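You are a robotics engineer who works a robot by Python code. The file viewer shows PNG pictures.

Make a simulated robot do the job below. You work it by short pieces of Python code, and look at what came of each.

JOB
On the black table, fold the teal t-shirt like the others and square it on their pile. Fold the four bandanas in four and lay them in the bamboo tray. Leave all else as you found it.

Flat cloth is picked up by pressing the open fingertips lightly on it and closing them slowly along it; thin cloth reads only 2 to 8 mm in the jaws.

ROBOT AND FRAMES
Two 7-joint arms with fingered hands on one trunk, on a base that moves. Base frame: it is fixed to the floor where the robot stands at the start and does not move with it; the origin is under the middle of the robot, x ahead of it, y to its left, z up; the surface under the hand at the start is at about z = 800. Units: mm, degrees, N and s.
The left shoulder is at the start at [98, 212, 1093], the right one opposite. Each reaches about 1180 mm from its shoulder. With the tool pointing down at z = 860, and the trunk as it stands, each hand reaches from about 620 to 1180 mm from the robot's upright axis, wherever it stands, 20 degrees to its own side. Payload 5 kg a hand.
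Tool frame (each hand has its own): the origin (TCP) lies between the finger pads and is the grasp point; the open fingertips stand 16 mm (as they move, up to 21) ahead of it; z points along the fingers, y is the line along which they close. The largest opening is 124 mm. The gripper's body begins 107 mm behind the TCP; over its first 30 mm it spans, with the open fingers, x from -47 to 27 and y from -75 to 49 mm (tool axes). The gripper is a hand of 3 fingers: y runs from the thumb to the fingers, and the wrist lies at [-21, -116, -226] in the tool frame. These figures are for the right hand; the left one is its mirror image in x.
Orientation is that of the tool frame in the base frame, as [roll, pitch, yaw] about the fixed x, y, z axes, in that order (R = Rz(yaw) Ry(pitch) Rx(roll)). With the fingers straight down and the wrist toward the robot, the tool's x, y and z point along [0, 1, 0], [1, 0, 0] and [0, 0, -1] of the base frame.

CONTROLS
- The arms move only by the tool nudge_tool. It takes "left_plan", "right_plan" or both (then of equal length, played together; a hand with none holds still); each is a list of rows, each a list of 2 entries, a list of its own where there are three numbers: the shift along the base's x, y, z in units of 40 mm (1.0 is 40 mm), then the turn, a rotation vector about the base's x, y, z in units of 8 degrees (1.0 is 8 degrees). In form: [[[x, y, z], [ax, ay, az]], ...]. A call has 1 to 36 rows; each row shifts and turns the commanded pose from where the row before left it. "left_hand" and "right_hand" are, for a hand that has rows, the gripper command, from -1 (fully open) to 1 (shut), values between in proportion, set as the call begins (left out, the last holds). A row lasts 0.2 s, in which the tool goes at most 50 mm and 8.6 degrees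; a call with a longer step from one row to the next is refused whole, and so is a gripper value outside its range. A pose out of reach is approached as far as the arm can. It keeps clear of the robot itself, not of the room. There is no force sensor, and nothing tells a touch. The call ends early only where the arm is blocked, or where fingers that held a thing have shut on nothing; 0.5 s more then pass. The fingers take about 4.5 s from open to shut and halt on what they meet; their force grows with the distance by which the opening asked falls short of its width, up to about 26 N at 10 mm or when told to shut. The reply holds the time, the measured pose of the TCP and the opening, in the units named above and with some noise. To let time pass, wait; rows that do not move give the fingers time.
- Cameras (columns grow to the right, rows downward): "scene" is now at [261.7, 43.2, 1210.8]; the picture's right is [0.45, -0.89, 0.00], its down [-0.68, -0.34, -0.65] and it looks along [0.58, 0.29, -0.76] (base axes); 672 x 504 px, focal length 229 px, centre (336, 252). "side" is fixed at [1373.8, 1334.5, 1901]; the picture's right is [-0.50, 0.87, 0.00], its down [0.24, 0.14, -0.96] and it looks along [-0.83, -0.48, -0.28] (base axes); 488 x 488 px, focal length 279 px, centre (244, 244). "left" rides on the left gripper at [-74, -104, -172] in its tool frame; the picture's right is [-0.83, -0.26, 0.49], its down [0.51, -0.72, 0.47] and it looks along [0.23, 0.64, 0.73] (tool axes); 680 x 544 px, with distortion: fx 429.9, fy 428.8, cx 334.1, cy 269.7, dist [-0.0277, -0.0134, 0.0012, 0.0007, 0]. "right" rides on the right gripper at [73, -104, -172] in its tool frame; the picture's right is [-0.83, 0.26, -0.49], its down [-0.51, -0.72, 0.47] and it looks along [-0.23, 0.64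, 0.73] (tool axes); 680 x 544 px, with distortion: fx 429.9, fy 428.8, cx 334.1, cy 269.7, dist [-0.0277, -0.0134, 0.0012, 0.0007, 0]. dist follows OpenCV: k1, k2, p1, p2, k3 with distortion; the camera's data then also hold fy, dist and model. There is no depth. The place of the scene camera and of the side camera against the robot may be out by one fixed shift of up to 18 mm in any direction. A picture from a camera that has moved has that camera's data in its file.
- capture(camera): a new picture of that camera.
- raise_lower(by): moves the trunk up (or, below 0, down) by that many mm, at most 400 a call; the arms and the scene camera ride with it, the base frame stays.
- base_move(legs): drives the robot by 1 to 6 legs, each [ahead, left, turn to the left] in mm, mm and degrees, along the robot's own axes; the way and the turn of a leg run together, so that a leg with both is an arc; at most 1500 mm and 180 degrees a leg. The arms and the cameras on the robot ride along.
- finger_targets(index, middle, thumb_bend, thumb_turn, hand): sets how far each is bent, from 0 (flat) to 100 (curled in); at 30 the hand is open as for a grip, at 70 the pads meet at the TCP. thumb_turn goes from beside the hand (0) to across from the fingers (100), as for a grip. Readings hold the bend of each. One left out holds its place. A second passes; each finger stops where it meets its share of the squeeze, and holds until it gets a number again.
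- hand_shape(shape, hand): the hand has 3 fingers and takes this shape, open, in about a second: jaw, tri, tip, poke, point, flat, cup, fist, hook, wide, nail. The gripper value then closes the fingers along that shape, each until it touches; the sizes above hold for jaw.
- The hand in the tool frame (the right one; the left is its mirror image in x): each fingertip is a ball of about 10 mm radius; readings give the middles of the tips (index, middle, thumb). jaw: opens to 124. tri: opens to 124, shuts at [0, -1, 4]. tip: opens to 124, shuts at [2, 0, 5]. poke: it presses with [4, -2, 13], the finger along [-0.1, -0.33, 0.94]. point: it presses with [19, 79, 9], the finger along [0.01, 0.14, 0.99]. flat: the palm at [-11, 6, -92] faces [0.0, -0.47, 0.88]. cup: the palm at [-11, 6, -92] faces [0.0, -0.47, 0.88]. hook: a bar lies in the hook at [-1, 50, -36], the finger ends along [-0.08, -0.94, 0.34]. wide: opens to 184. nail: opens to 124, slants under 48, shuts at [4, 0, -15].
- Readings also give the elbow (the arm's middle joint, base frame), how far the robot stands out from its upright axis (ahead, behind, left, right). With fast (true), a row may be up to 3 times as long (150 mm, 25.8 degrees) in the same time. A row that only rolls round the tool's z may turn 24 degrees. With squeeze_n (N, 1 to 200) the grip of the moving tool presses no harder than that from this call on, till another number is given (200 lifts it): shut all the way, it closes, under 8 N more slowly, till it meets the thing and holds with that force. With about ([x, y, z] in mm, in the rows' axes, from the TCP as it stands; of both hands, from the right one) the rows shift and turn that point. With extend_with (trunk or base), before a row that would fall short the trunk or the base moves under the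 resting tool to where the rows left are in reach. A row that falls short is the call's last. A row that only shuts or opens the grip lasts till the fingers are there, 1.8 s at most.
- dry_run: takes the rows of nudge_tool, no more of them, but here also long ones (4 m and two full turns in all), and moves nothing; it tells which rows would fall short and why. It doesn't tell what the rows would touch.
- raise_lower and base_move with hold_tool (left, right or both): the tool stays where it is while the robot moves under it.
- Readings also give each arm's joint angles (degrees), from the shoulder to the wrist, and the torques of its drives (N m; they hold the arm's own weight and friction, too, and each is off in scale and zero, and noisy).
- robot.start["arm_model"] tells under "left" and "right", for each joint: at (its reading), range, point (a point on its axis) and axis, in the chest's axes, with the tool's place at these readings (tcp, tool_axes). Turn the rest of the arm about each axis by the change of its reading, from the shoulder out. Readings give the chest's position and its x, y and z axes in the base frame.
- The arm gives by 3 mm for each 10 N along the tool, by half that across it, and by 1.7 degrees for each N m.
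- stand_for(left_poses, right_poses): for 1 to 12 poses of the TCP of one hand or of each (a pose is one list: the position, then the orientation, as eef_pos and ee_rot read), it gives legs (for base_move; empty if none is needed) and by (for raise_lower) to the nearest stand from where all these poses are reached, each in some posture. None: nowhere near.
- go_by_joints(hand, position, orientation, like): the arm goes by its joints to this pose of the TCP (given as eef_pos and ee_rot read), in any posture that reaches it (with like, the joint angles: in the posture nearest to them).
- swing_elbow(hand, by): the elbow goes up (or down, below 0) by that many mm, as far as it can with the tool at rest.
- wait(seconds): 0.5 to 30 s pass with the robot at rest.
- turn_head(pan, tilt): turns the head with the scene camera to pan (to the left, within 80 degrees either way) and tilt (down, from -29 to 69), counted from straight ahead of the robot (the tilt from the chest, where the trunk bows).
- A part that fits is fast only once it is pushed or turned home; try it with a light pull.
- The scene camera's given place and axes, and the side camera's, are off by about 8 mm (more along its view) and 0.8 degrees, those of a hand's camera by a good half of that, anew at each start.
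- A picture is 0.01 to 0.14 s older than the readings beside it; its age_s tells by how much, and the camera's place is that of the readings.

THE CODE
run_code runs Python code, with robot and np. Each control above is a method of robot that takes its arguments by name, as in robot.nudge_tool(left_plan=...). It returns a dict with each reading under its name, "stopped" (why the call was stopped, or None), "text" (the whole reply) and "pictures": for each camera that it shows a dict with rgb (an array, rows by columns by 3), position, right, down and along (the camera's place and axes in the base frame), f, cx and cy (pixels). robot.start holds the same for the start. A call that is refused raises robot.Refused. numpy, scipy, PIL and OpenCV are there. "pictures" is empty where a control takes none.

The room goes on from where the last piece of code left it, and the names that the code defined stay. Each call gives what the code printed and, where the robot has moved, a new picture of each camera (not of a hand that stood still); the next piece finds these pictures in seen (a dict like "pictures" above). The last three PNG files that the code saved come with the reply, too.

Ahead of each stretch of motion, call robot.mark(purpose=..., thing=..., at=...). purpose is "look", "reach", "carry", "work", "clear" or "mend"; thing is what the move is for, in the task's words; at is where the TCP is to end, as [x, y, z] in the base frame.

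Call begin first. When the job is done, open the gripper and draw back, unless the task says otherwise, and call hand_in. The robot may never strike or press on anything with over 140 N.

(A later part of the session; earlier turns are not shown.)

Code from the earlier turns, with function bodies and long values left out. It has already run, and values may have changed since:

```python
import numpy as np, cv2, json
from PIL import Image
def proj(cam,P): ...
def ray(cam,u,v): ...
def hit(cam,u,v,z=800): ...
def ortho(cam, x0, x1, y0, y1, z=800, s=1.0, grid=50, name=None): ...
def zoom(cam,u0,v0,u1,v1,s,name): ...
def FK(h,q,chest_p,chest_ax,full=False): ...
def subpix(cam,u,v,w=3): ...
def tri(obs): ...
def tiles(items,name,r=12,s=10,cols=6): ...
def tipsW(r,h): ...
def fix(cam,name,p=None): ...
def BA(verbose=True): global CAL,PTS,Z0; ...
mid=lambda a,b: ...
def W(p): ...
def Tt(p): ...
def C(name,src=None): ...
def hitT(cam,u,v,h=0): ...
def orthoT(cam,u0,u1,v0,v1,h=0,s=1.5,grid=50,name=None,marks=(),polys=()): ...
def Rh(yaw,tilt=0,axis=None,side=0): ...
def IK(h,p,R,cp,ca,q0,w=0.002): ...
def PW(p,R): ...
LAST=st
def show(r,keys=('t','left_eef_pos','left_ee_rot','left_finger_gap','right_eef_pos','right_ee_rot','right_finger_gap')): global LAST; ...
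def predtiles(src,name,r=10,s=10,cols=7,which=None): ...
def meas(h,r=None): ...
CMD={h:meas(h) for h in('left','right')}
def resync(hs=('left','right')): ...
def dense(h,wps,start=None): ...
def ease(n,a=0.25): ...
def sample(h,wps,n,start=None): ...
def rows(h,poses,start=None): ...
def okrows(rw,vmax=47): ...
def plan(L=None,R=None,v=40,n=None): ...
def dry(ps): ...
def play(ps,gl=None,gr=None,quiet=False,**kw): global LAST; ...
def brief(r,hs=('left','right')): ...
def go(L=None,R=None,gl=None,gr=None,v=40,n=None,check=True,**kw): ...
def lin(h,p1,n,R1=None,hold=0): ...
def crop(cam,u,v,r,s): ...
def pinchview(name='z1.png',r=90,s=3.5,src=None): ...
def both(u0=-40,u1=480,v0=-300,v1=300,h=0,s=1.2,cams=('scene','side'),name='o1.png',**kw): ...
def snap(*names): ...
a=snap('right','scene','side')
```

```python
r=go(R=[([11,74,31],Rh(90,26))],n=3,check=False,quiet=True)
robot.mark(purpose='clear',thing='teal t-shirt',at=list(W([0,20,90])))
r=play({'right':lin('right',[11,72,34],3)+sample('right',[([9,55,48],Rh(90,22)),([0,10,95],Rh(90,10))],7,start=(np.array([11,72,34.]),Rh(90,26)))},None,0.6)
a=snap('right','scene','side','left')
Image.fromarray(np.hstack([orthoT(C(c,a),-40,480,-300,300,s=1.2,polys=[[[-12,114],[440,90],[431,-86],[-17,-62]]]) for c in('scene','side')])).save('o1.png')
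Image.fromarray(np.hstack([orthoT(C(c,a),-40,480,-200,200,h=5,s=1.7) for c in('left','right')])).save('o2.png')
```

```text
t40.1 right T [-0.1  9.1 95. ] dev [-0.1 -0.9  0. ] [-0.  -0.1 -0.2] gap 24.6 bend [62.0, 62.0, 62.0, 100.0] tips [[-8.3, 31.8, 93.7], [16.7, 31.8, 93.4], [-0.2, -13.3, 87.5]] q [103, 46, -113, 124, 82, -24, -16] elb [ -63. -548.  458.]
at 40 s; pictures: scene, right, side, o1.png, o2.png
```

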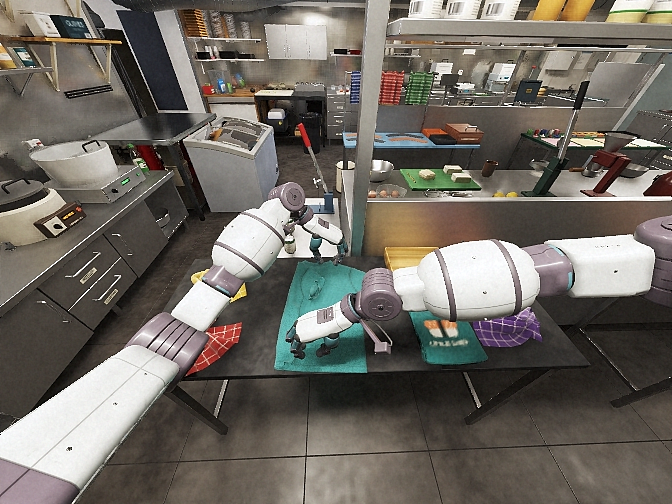

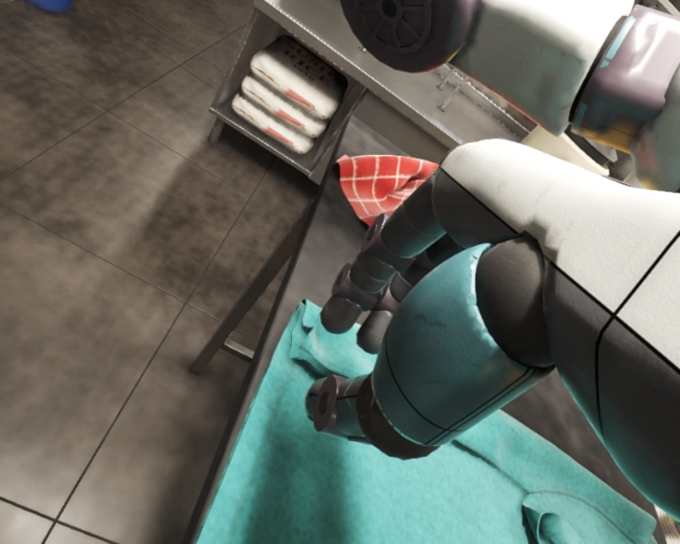

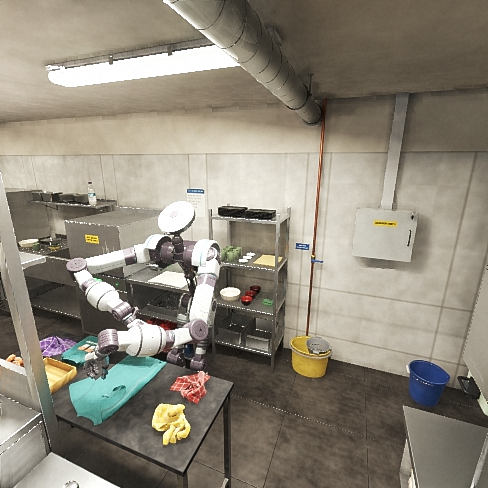

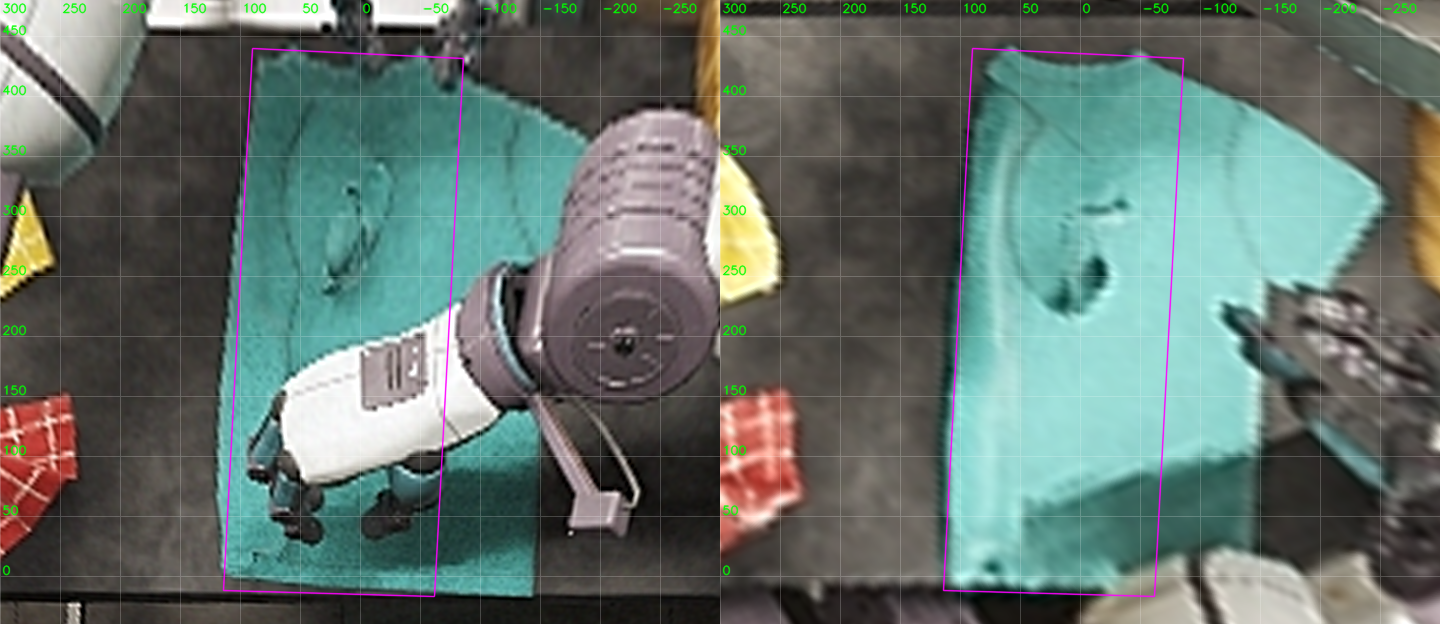

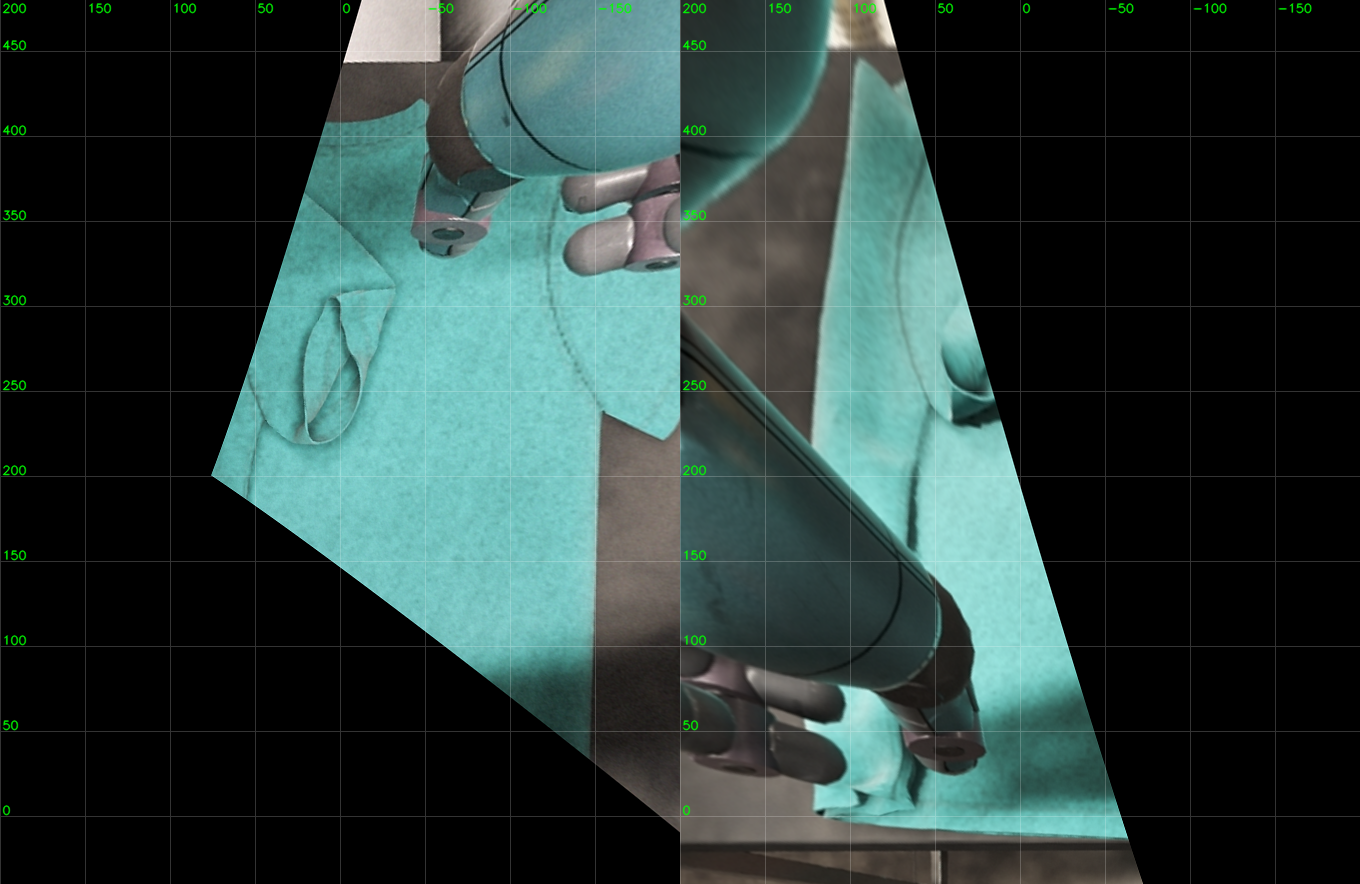

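```python
robot.mark(purpose='reach',thing='teal t-shirt, sleeves',at=list(W([238,8,19])))
ps=plan([([255,0,70],Rh(-90)),([238,8,40],Rh(-90)),([238,8,19],Rh(-90))],[([60,-110,120],Rh(80,3)),([200,-200,110],Rh(62)),([288,-216,70],Rh(56))],n=14)
print(dry(ps))
r=play(ps,0.42,0.6)
a=snap('left','right')
def tipmarks(h,cam,z=None):
    p,R=meas(h);T=p+np.array(LAST[h+'_fingertips'])@R.T
    return T
Image.fromarray(np.hstack([crop(a['left'],360,370,110,3.2),orthoT(C('right',a),190,366,-300,-124,h=1,s=4,grid=20)])).save('z1.png')
```

```text
every row is in reach
left fingertips at the last pose, as now bent (base frame): [[673.0, 191.0, 815.0], [696.0, 194.0, 815.0], [673.0, 243.0, 816.0]]
right fingertips at the last pose, as now bent (base frame): [[763.0, 26.0, 866.0], [784.0, 15.0, 866.0], [751.0, -18.0, 867.0]]
t43.4 left T [238.5   7.7  19.5] dev [ 0.5 -0.3  0.5] [ 0.1 -0.2 -0. ] gap 34.9 bend [59.0, 58.0, 59.0, 100.0] tips [[230.1, -19.7, 14.3], [253.8, -19.3, 14.7], [239.0, 36.7, 15.2]] q [56, 19, -35, 84, 66, -84, -56] elb [-122.  331.  162.]
t43.4 right T [ 288.5 -216.5   70.5] dev [ 0.5 -0.5  0.5] [ 0.1 -0.1 -0. ] gap 24.6 bend [62.0, 62.0, 62.0, 100.0] tips [[293.9, -193.5, 65.3], [314.7, -207.5, 64.9], [275.4, -235.9, 67.0]] q [105, 49, -110, 90, 102, -31, -24] elb [ -82. -572.  472.]
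at 43 s; pictures: scene, right, left, side, z1.png
```

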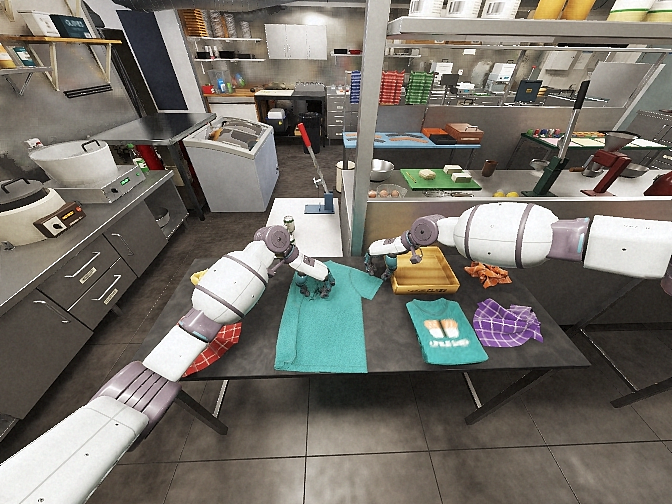

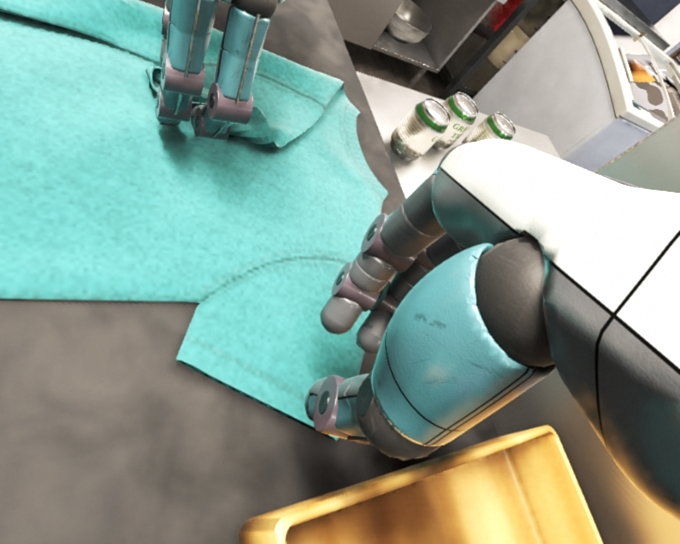

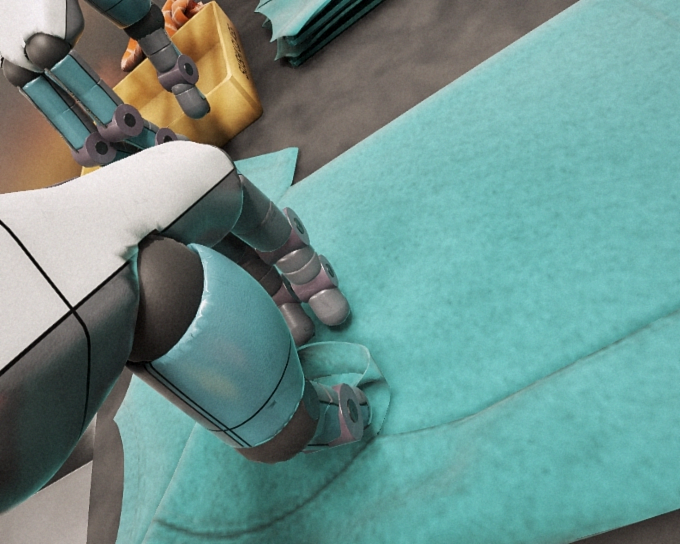

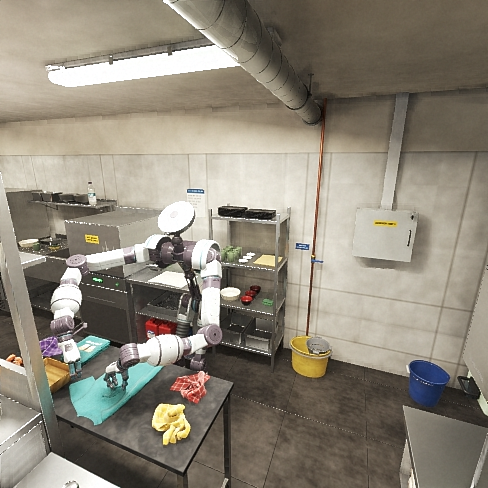

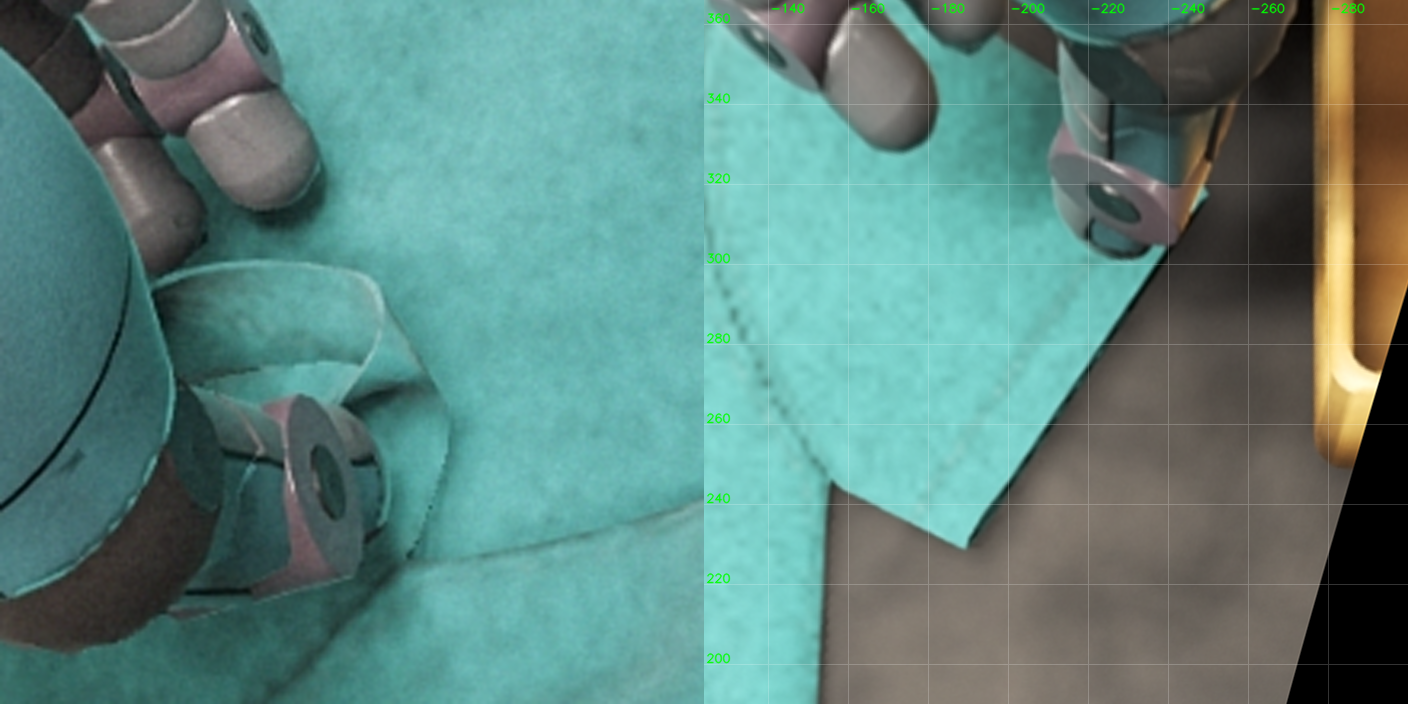

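```python
robot.mark(purpose='work',thing='teal t-shirt, straighten the left fold',at=list(W([241,-28,26])))
r=play({'left':lin('left',[238,-3,19],7,hold=1)},1,None)
r=play({'left':lin('left',[242,-27,27],4)})
a=snap('left','right','scene','side')
Image.fromarray(np.hstack([orthoT(C(c,a),-40,480,-300,300,s=1.2,polys=[[[-12,114],[440,90],[431,-86],[-17,-62]]]) for c in('scene','side')])).save('o1.png')
```

```text
t45.4 left T [237.9  -3.5  18.6] dev [-0.1 -0.5 -0.4] [ 0.1 -0.2 -0. ] gap 0.0 bend [70.0, 71.0, 70.0, 100.0] tips [[230.4, -6.0, 14.1], [253.4, -6.3, 12.7], [239.0, 6.3, 13.8]] q [56, 18, -36, 84, 66, -84, -56] elb [-121.  324.  161.]
t46.8 left T [241.8 -27.5  26.8] dev [-0.2 -0.5 -0.2] [ 0.2 -0.1 -0. ] gap 0.0 bend [70.0, 72.0, 70.0, 100.0] tips [[234.6, -29.5, 22.1], [257.7, -27.8, 22.5], [244.7, -19.7, 22.4]] q [58, 16, -36, 83, 65, -84, -54] elb [-111.  308.  163.]
at 47 s; pictures: scene, left, side, o1.png
```

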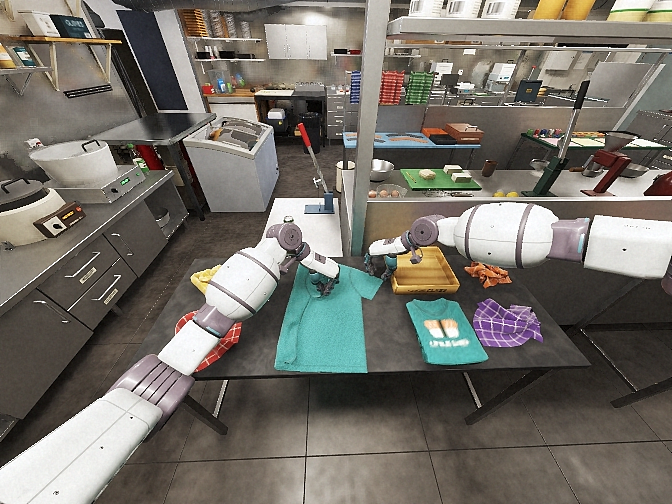

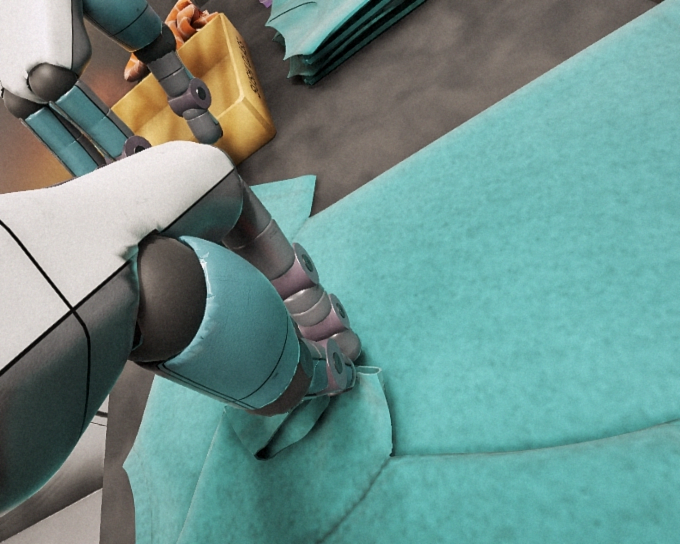

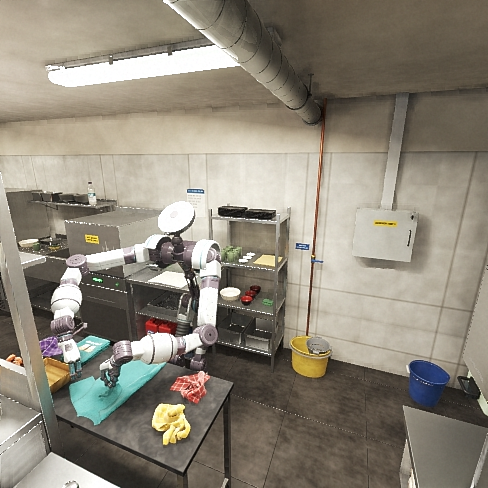

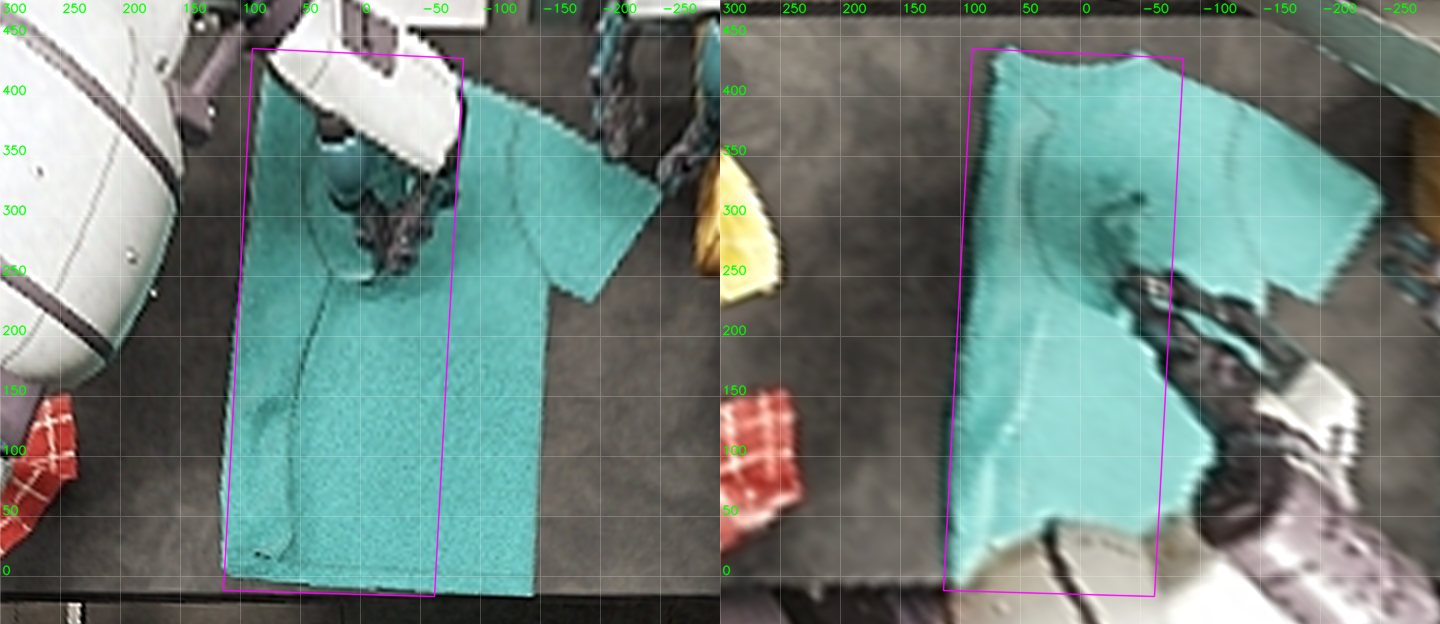

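```python
robot.mark(purpose='clear',thing='teal t-shirt',at=list(W([238,-24,32])))
r=play({'left':lin('left',[241,-22,26],4)},0.66,None,quiet=True)
robot.mark(purpose='reach',thing='teal t-shirt, right sleeve and right hem corner',at=list(W([0,-123,38])))
ps=plan([([225,-30,70],Rh(-90)),([60,-110,80],Rh(-92)),([0,-123,38],Rh(-93,1))],[([295.7,-206.2,38],Rh(56,1))],v=35)
print(dry(ps));r=play(ps,0.66,0.64)
a=snap('left','right')
def landing(h,z=10):
    p,R=meas(h);T=p+np.array(LAST[h+'_fingertips'])@R.T;return T[:,:2]
Image.fromarray(np.hstack([orthoT(C('left',a),-70,106,-200,-24,h=1,s=4,grid=20,marks=landing('left')),orthoT(C('right',a),190,366,-300,-124,h=1,s=4,grid=20,marks=landing('right'))])).save('z1.png')
```

```text
every row is in reach
left fingertips at the last pose, as now bent (base frame): [[454.0, 30.0, 835.0], [479.0, 32.0, 834.0], [459.0, 72.0, 835.0]]
right fingertips at the last pose, as now bent (base frame): [[769.0, 36.0, 834.0], [791.0, 26.0, 834.0], [757.0, -8.0, 834.0]]
t51.0 left T [  -0.6 -123.7   38.3] dev [-0.6 -0.7  0.3] [ 0.2 -0.  -0.1] gap 20.9 bend [63.0, 63.0, 63.0, 100.0] tips [[-10.4, -143.4, 34.5], [14.5, -144.9, 33.7], [0.1, -102.8, 34.8]] q [42, 19, -45, 116, 54, -85, -33] elb [-220.  322.   97.]
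t51.0 right T [ 296.2 -207.7   38.1] dev [ 0.5 -1.5  0.1] [-0.2  0.3 -0. ] gap 22.5 bend [62.0, 63.0, 62.0, 100.0] tips [[301.1, -185.4, 33.5], [320.9, -199.1, 33.5], [284.1, -226.1, 33.6]] q [102, 47, -110, 87, 104, -29, -27] elb [ -71. -557.  454.]
at 51 s; pictures: scene, right, left, side, z1.png
```

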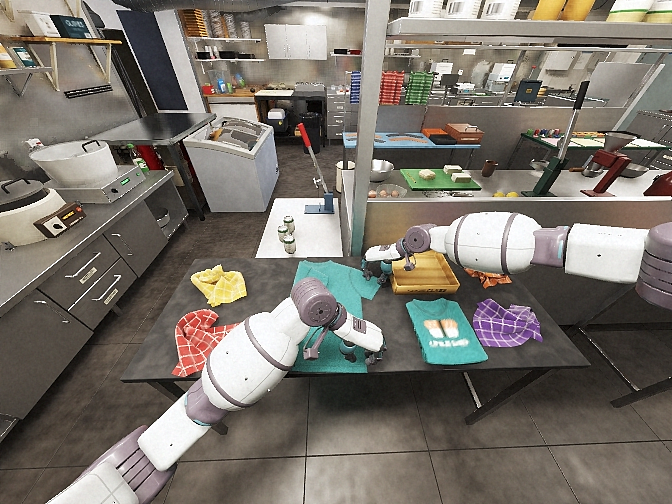

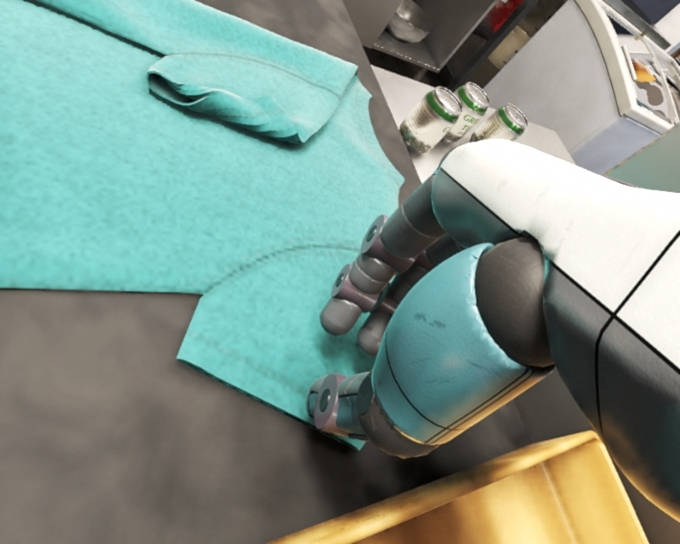

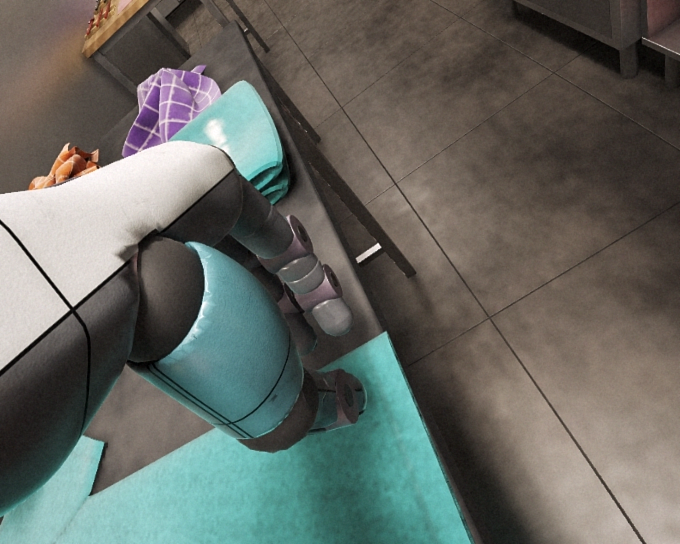

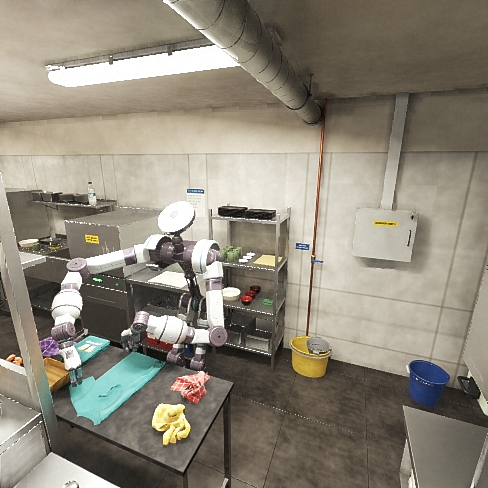

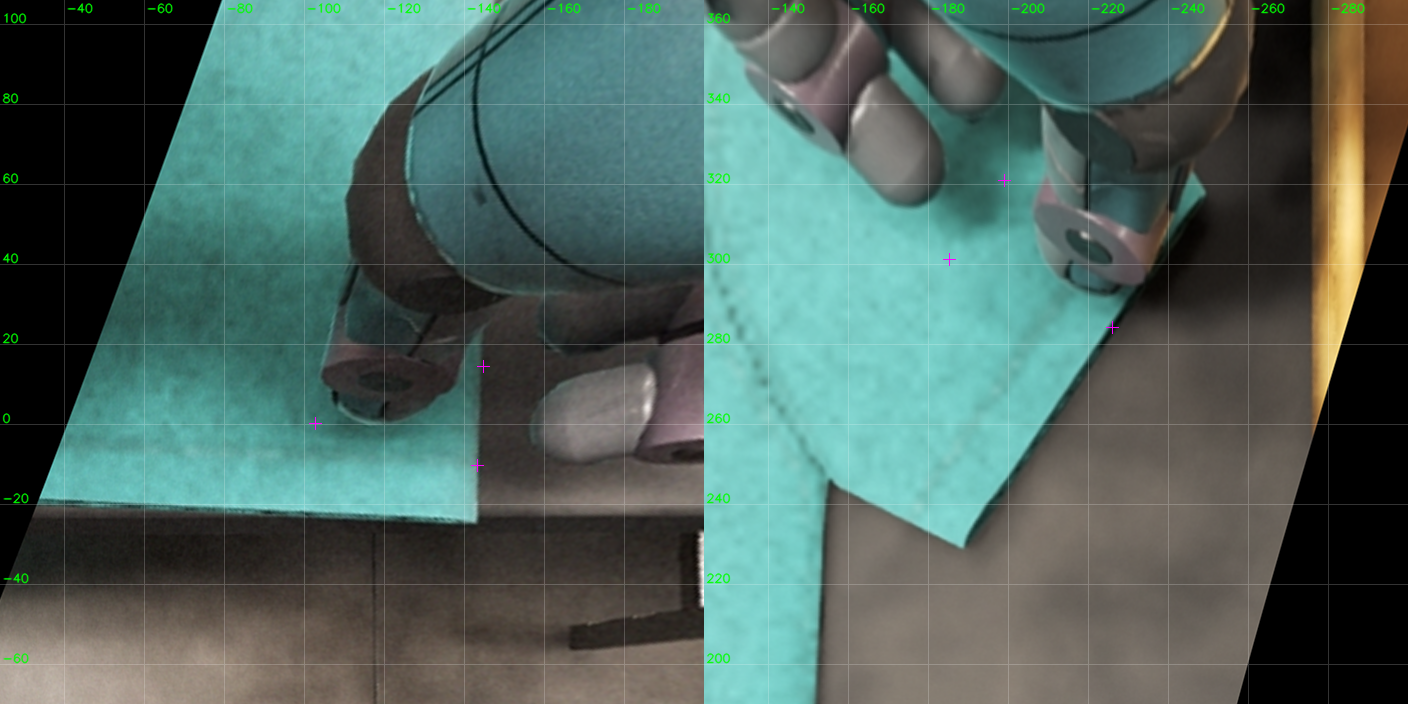

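```python
def dz(h): return meas(h)[0][2]-CMD[h][0][2]
def press(targets,want=(1.6,4.2),tries=4):
    """targets {h:(p,R)}: go down, then trim until each hand presses lightly"""
    ps=plan([targets['left']] if 'left' in targets else None,[targets['right']] if 'right' in targets else None,v=12)
    r=play(ps,quiet=True)
    for k in range(tries):
        adj={}
        for h in targets:
            d=dz(h)
            if d<want[0]: adj[h]=-(2.8-max(d,0))
            elif d>want[1]: adj[h]=d-3
        print({h:(round(CMD[h][0][2],1),round(dz(h),1)) for h in targets})
        if not adj: break
        r=play({h:[(CMD[h][0]+[0,0,a],CMD[h][1])] for h,a in adj.items()},quiet=True)
    brief(r,targets.keys());return r
r=press({'left':([-1,-122.5,11],Rh(-93,1)),'right':([297,-205,14.5],Rh(56,1))})
```

```text
{'left': (np.float64(11.0), np.float64(1.5)), 'right': (np.float64(14.5), np.float64(4.0))}
{'left': (np.float64(9.7), np.float64(2.4)), 'right': (np.float64(14.5), np.float64(3.9))}
t52.7 left T [  -1.8 -122.8   12.1] dev [-0.8 -0.3  2.4] [ 0.4 -0.  -0.2] gap 22.5 bend [63.0, 63.0, 62.0, 100.0] tips [[-11.6, -142.4, 8.2], [13.3, -144.1, 7.4], [-1.3, -102.5, 7.8]] q [41, 19, -46, 114, 53, -82, -35] elb [-229.  325.   93.]
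t52.7 right T [ 296.9 -205.7   18.4] dev [-0.1 -0.7  3.9] [-0.3  0.2 -0.1] gap 22.5 bend [63.0, 63.0, 63.0, 100.0] tips [[300.7, -184.1, 13.7], [321.7, -197.1, 13.8], [284.8, -224.1, 14.0]] q [100, 46, -109, 85, 104, -28, -28] elb [ -68. -551.  441.]
at 53 s; pictures: scene, right, left, side
```

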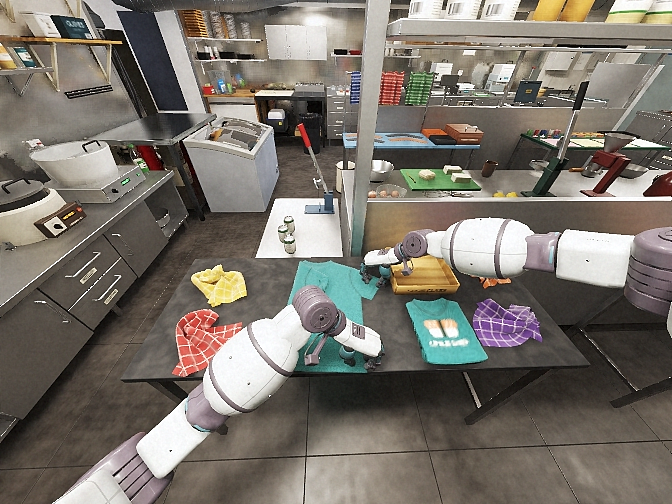

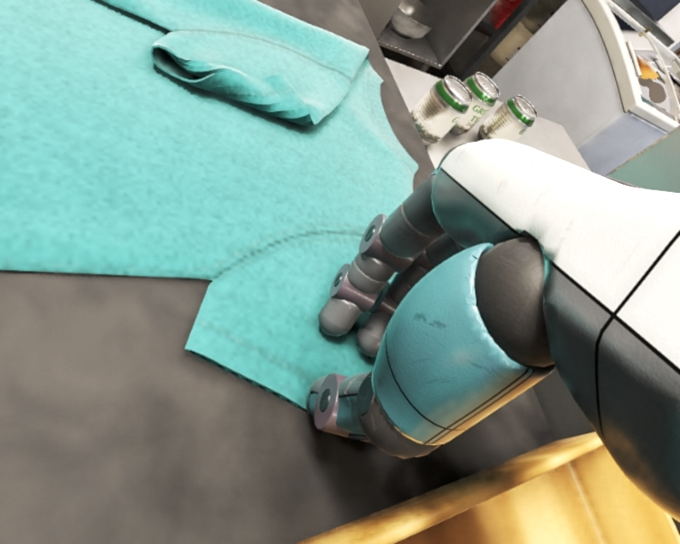

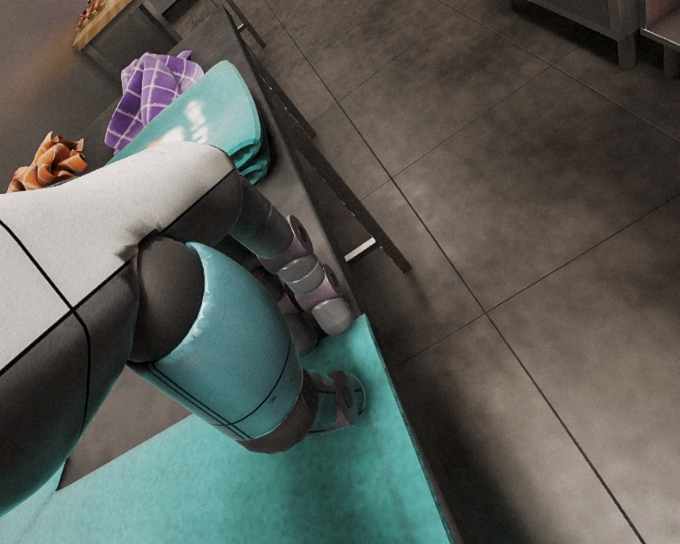

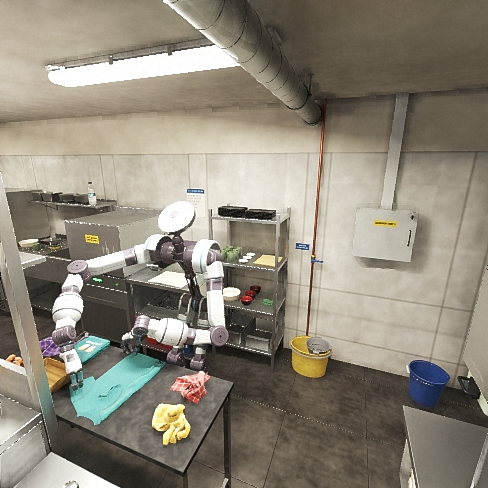

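```python
def ty(h): 
    y=CMD[h][1][:,1].copy();y[2]=0;return y/np.linalg.norm(y)
r=play({'left':lin('left',CMD['left'][0]-15*ty('left'),4,hold=3),'right':lin('right',CMD['right'][0]+15*ty('right')+[0,0,.8],4,hold=3)},1,1)
a=snap('left','right','scene','side');pinchview(src=a)
```

```text
t54.6 left T [  -0.4 -108.4   12.4] dev [-0.2 -0.9  2.7] [ 0.2 -0.1 -0.1] gap 0.0 bend [70.0, 71.0, 70.0, 100.0] tips [[-10.5, -108.3, 7.8], [16.2, -112.5, 7.6], [2.1, -102.5, 8.3]] q [40, 21, -45, 115, 55, -82, -36] elb [-234.  338.   95.]
t54.6 right T [ 305.7 -192.4   18.3] dev [0.3 0.2 3. ] [-0.2  0.1 -0. ] gap 0.0 bend [71.0, 71.0, 70.0, 100.0] tips [[297.2, -187.7, 14.3], [321.1, -196.9, 13.6], [302.7, -200.4, 14.3]] q [99, 44, -109, 84, 103, -28, -27] elb [ -60. -541.  438.]
at 55 s; pictures: scene, right, left, side, z1.png
```

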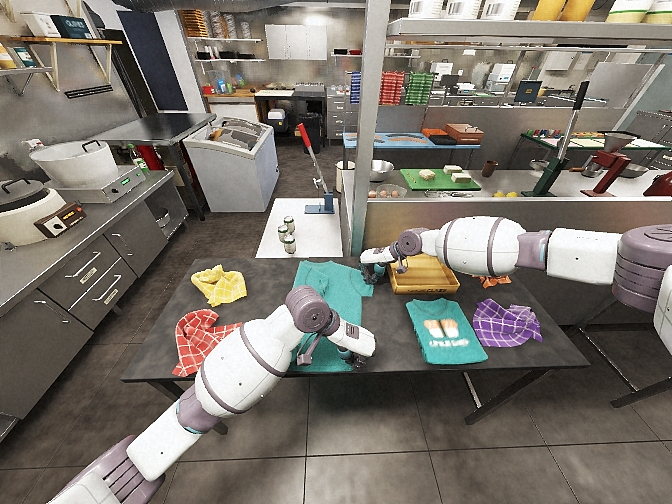

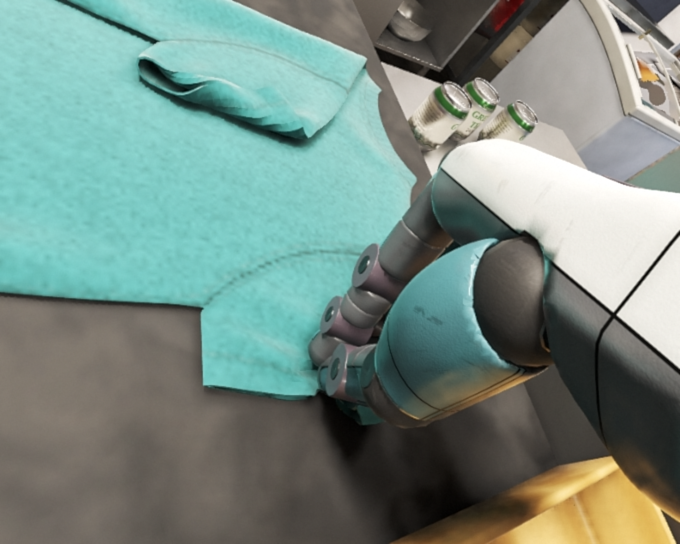

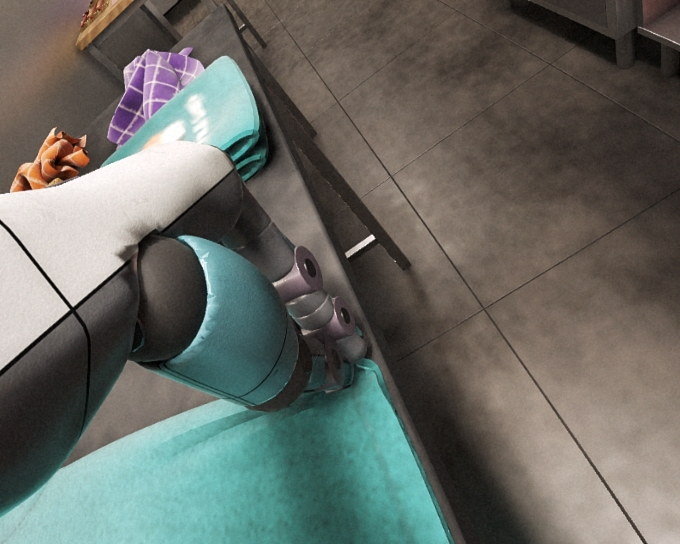

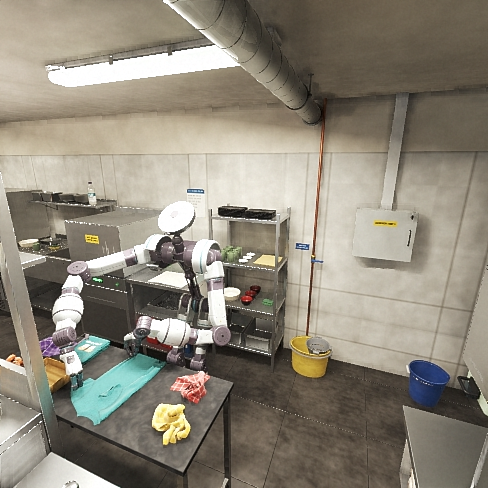

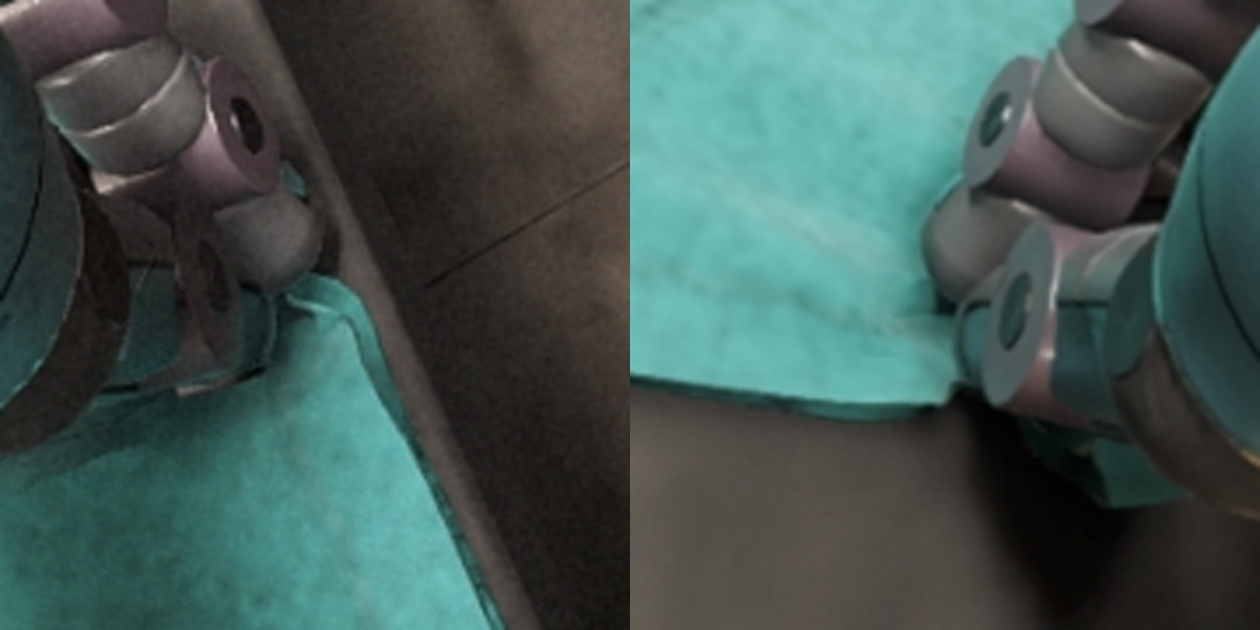

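```python
robot.mark(purpose='work',thing='teal t-shirt, fold the right side in',at=list(W([316,34,42])))
ps=plan([([0,-98,34],Rh(-93,4)),([2,-66,50],Rh(-93,12)),([4,-38,40],Rh(-93,20)),([5,-17,22],Rh(-93,25))],
        [([306,-165,72],Rh(62,0)),([311,-85,112],Rh(78,-8)),([315,-10,84],Rh(90,-18)),([317,34,42],Rh(98,-25))],n=19)
print(dry(ps))
r=play({h:p[:9] for h,p in ps.items()});REST={h:p[9:] for h,p in ps.items()}
```

```text
every row is in reach
left fingertips at the last pose, as now bent (base frame): [[441.0, 152.0, 819.0], [469.0, 153.0, 820.0], [452.0, 160.0, 817.0]]
right fingertips at the last pose, as now bent (base frame): [[743.0, 250.0, 839.0], [765.0, 261.0, 837.0], [755.0, 245.0, 844.0]]
t57.8 left T [  1.5 -69.5  50.2] dev [-0.3 -0.8  0.4] [ 0. -0. -0.] gap 0.0 bend [70.0, 71.0, 70.0, 100.0] tips [[-8.7, -70.3, 45.8], [19.0, -73.3, 45.8], [3.8, -64.4, 45.1]] q [36, 26, -36, 118, 66, -78, -42] elb [-266.  379.   99.]
t57.8 right T [ 310.7 -100.8  109.5] dev [ 0.6 -0.7 -0.6] [-0.1  0.1 -0.1] gap 0.0 bend [71.0, 71.0, 70.0, 100.0] tips [[302.3, -97.8, 105.1], [326.6, -100.6, 104.2], [310.4, -109.7, 106.6]] q [107, 35, -106, 81, 110, -46, -38] elb [  -5. -474.  483.]
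at 58 s; pictures: scene, right, left, side
```

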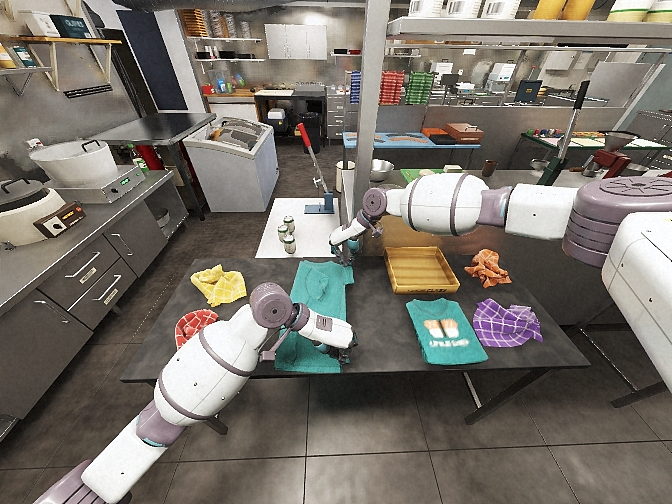

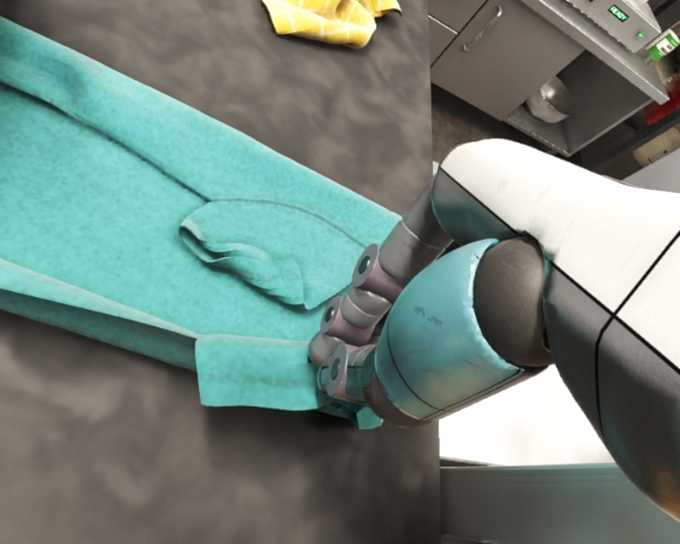

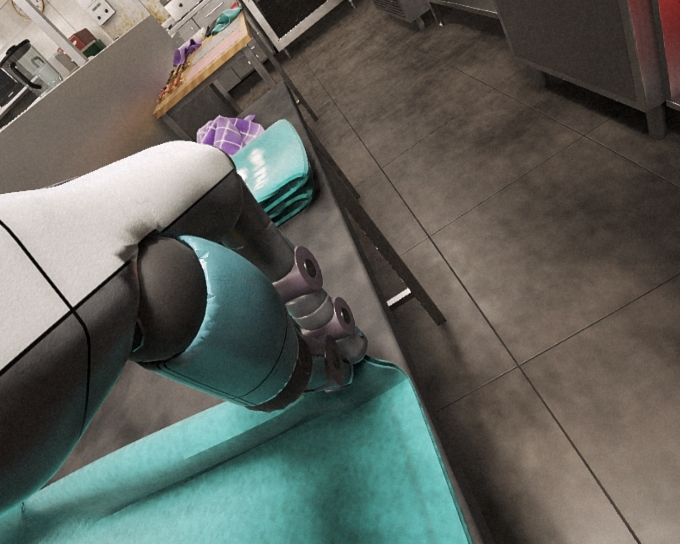

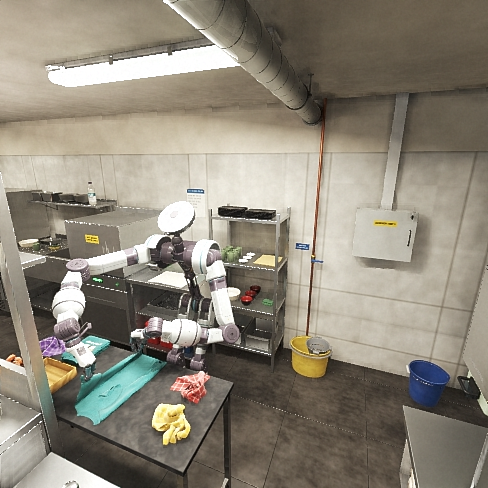

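```python
r=play(REST)
a=snap('scene','side','left','right')
def both(a,u0=-40,u1=480,v0=-300,v1=300,h=0,s=1.2,cams=('scene','side'),name='o1.png',**kw):
    Image.fromarray(np.hstack([orthoT(C(c,a),u0,u1,v0,v1,h=h,s=s,**kw) for c in cams])).save(name)
both(a,v0=-170,v1=170,s=1.4,h=4,cams=('scene','side','right'),polys=[[[-12,117],[440,81],[431,-88],[-17,-62]]])
```

```text
t61.3 left T [  4.9 -18.1  22.5] dev [-0.1 -1.1  0.5] [-0.1 -0.1 -0. ] gap 0.0 bend [70.0, 71.0, 70.0, 100.0] tips [[-6.0, -21.7, 18.4], [22.4, -22.9, 18.9], [6.6, -15.3, 16.8]] q [27, 30, -27, 113, 84, -70, -61] elb [-330.  416.   98.]
t61.3 right T [316.9  33.4  42.2] dev [-0.1 -0.6  0.2] [-0.1  0.1  0.2] gap 0.0 bend [71.0, 71.0, 70.0, 100.0] tips [[308.2, 31.5, 37.8], [331.7, 37.9, 35.7], [319.7, 25.5, 41.7]] q [104, 9, -110, 61, 106, -61, -51] elb [  56. -273.  453.]
at 61 s; pictures: scene, right, left, side, o1.png
```

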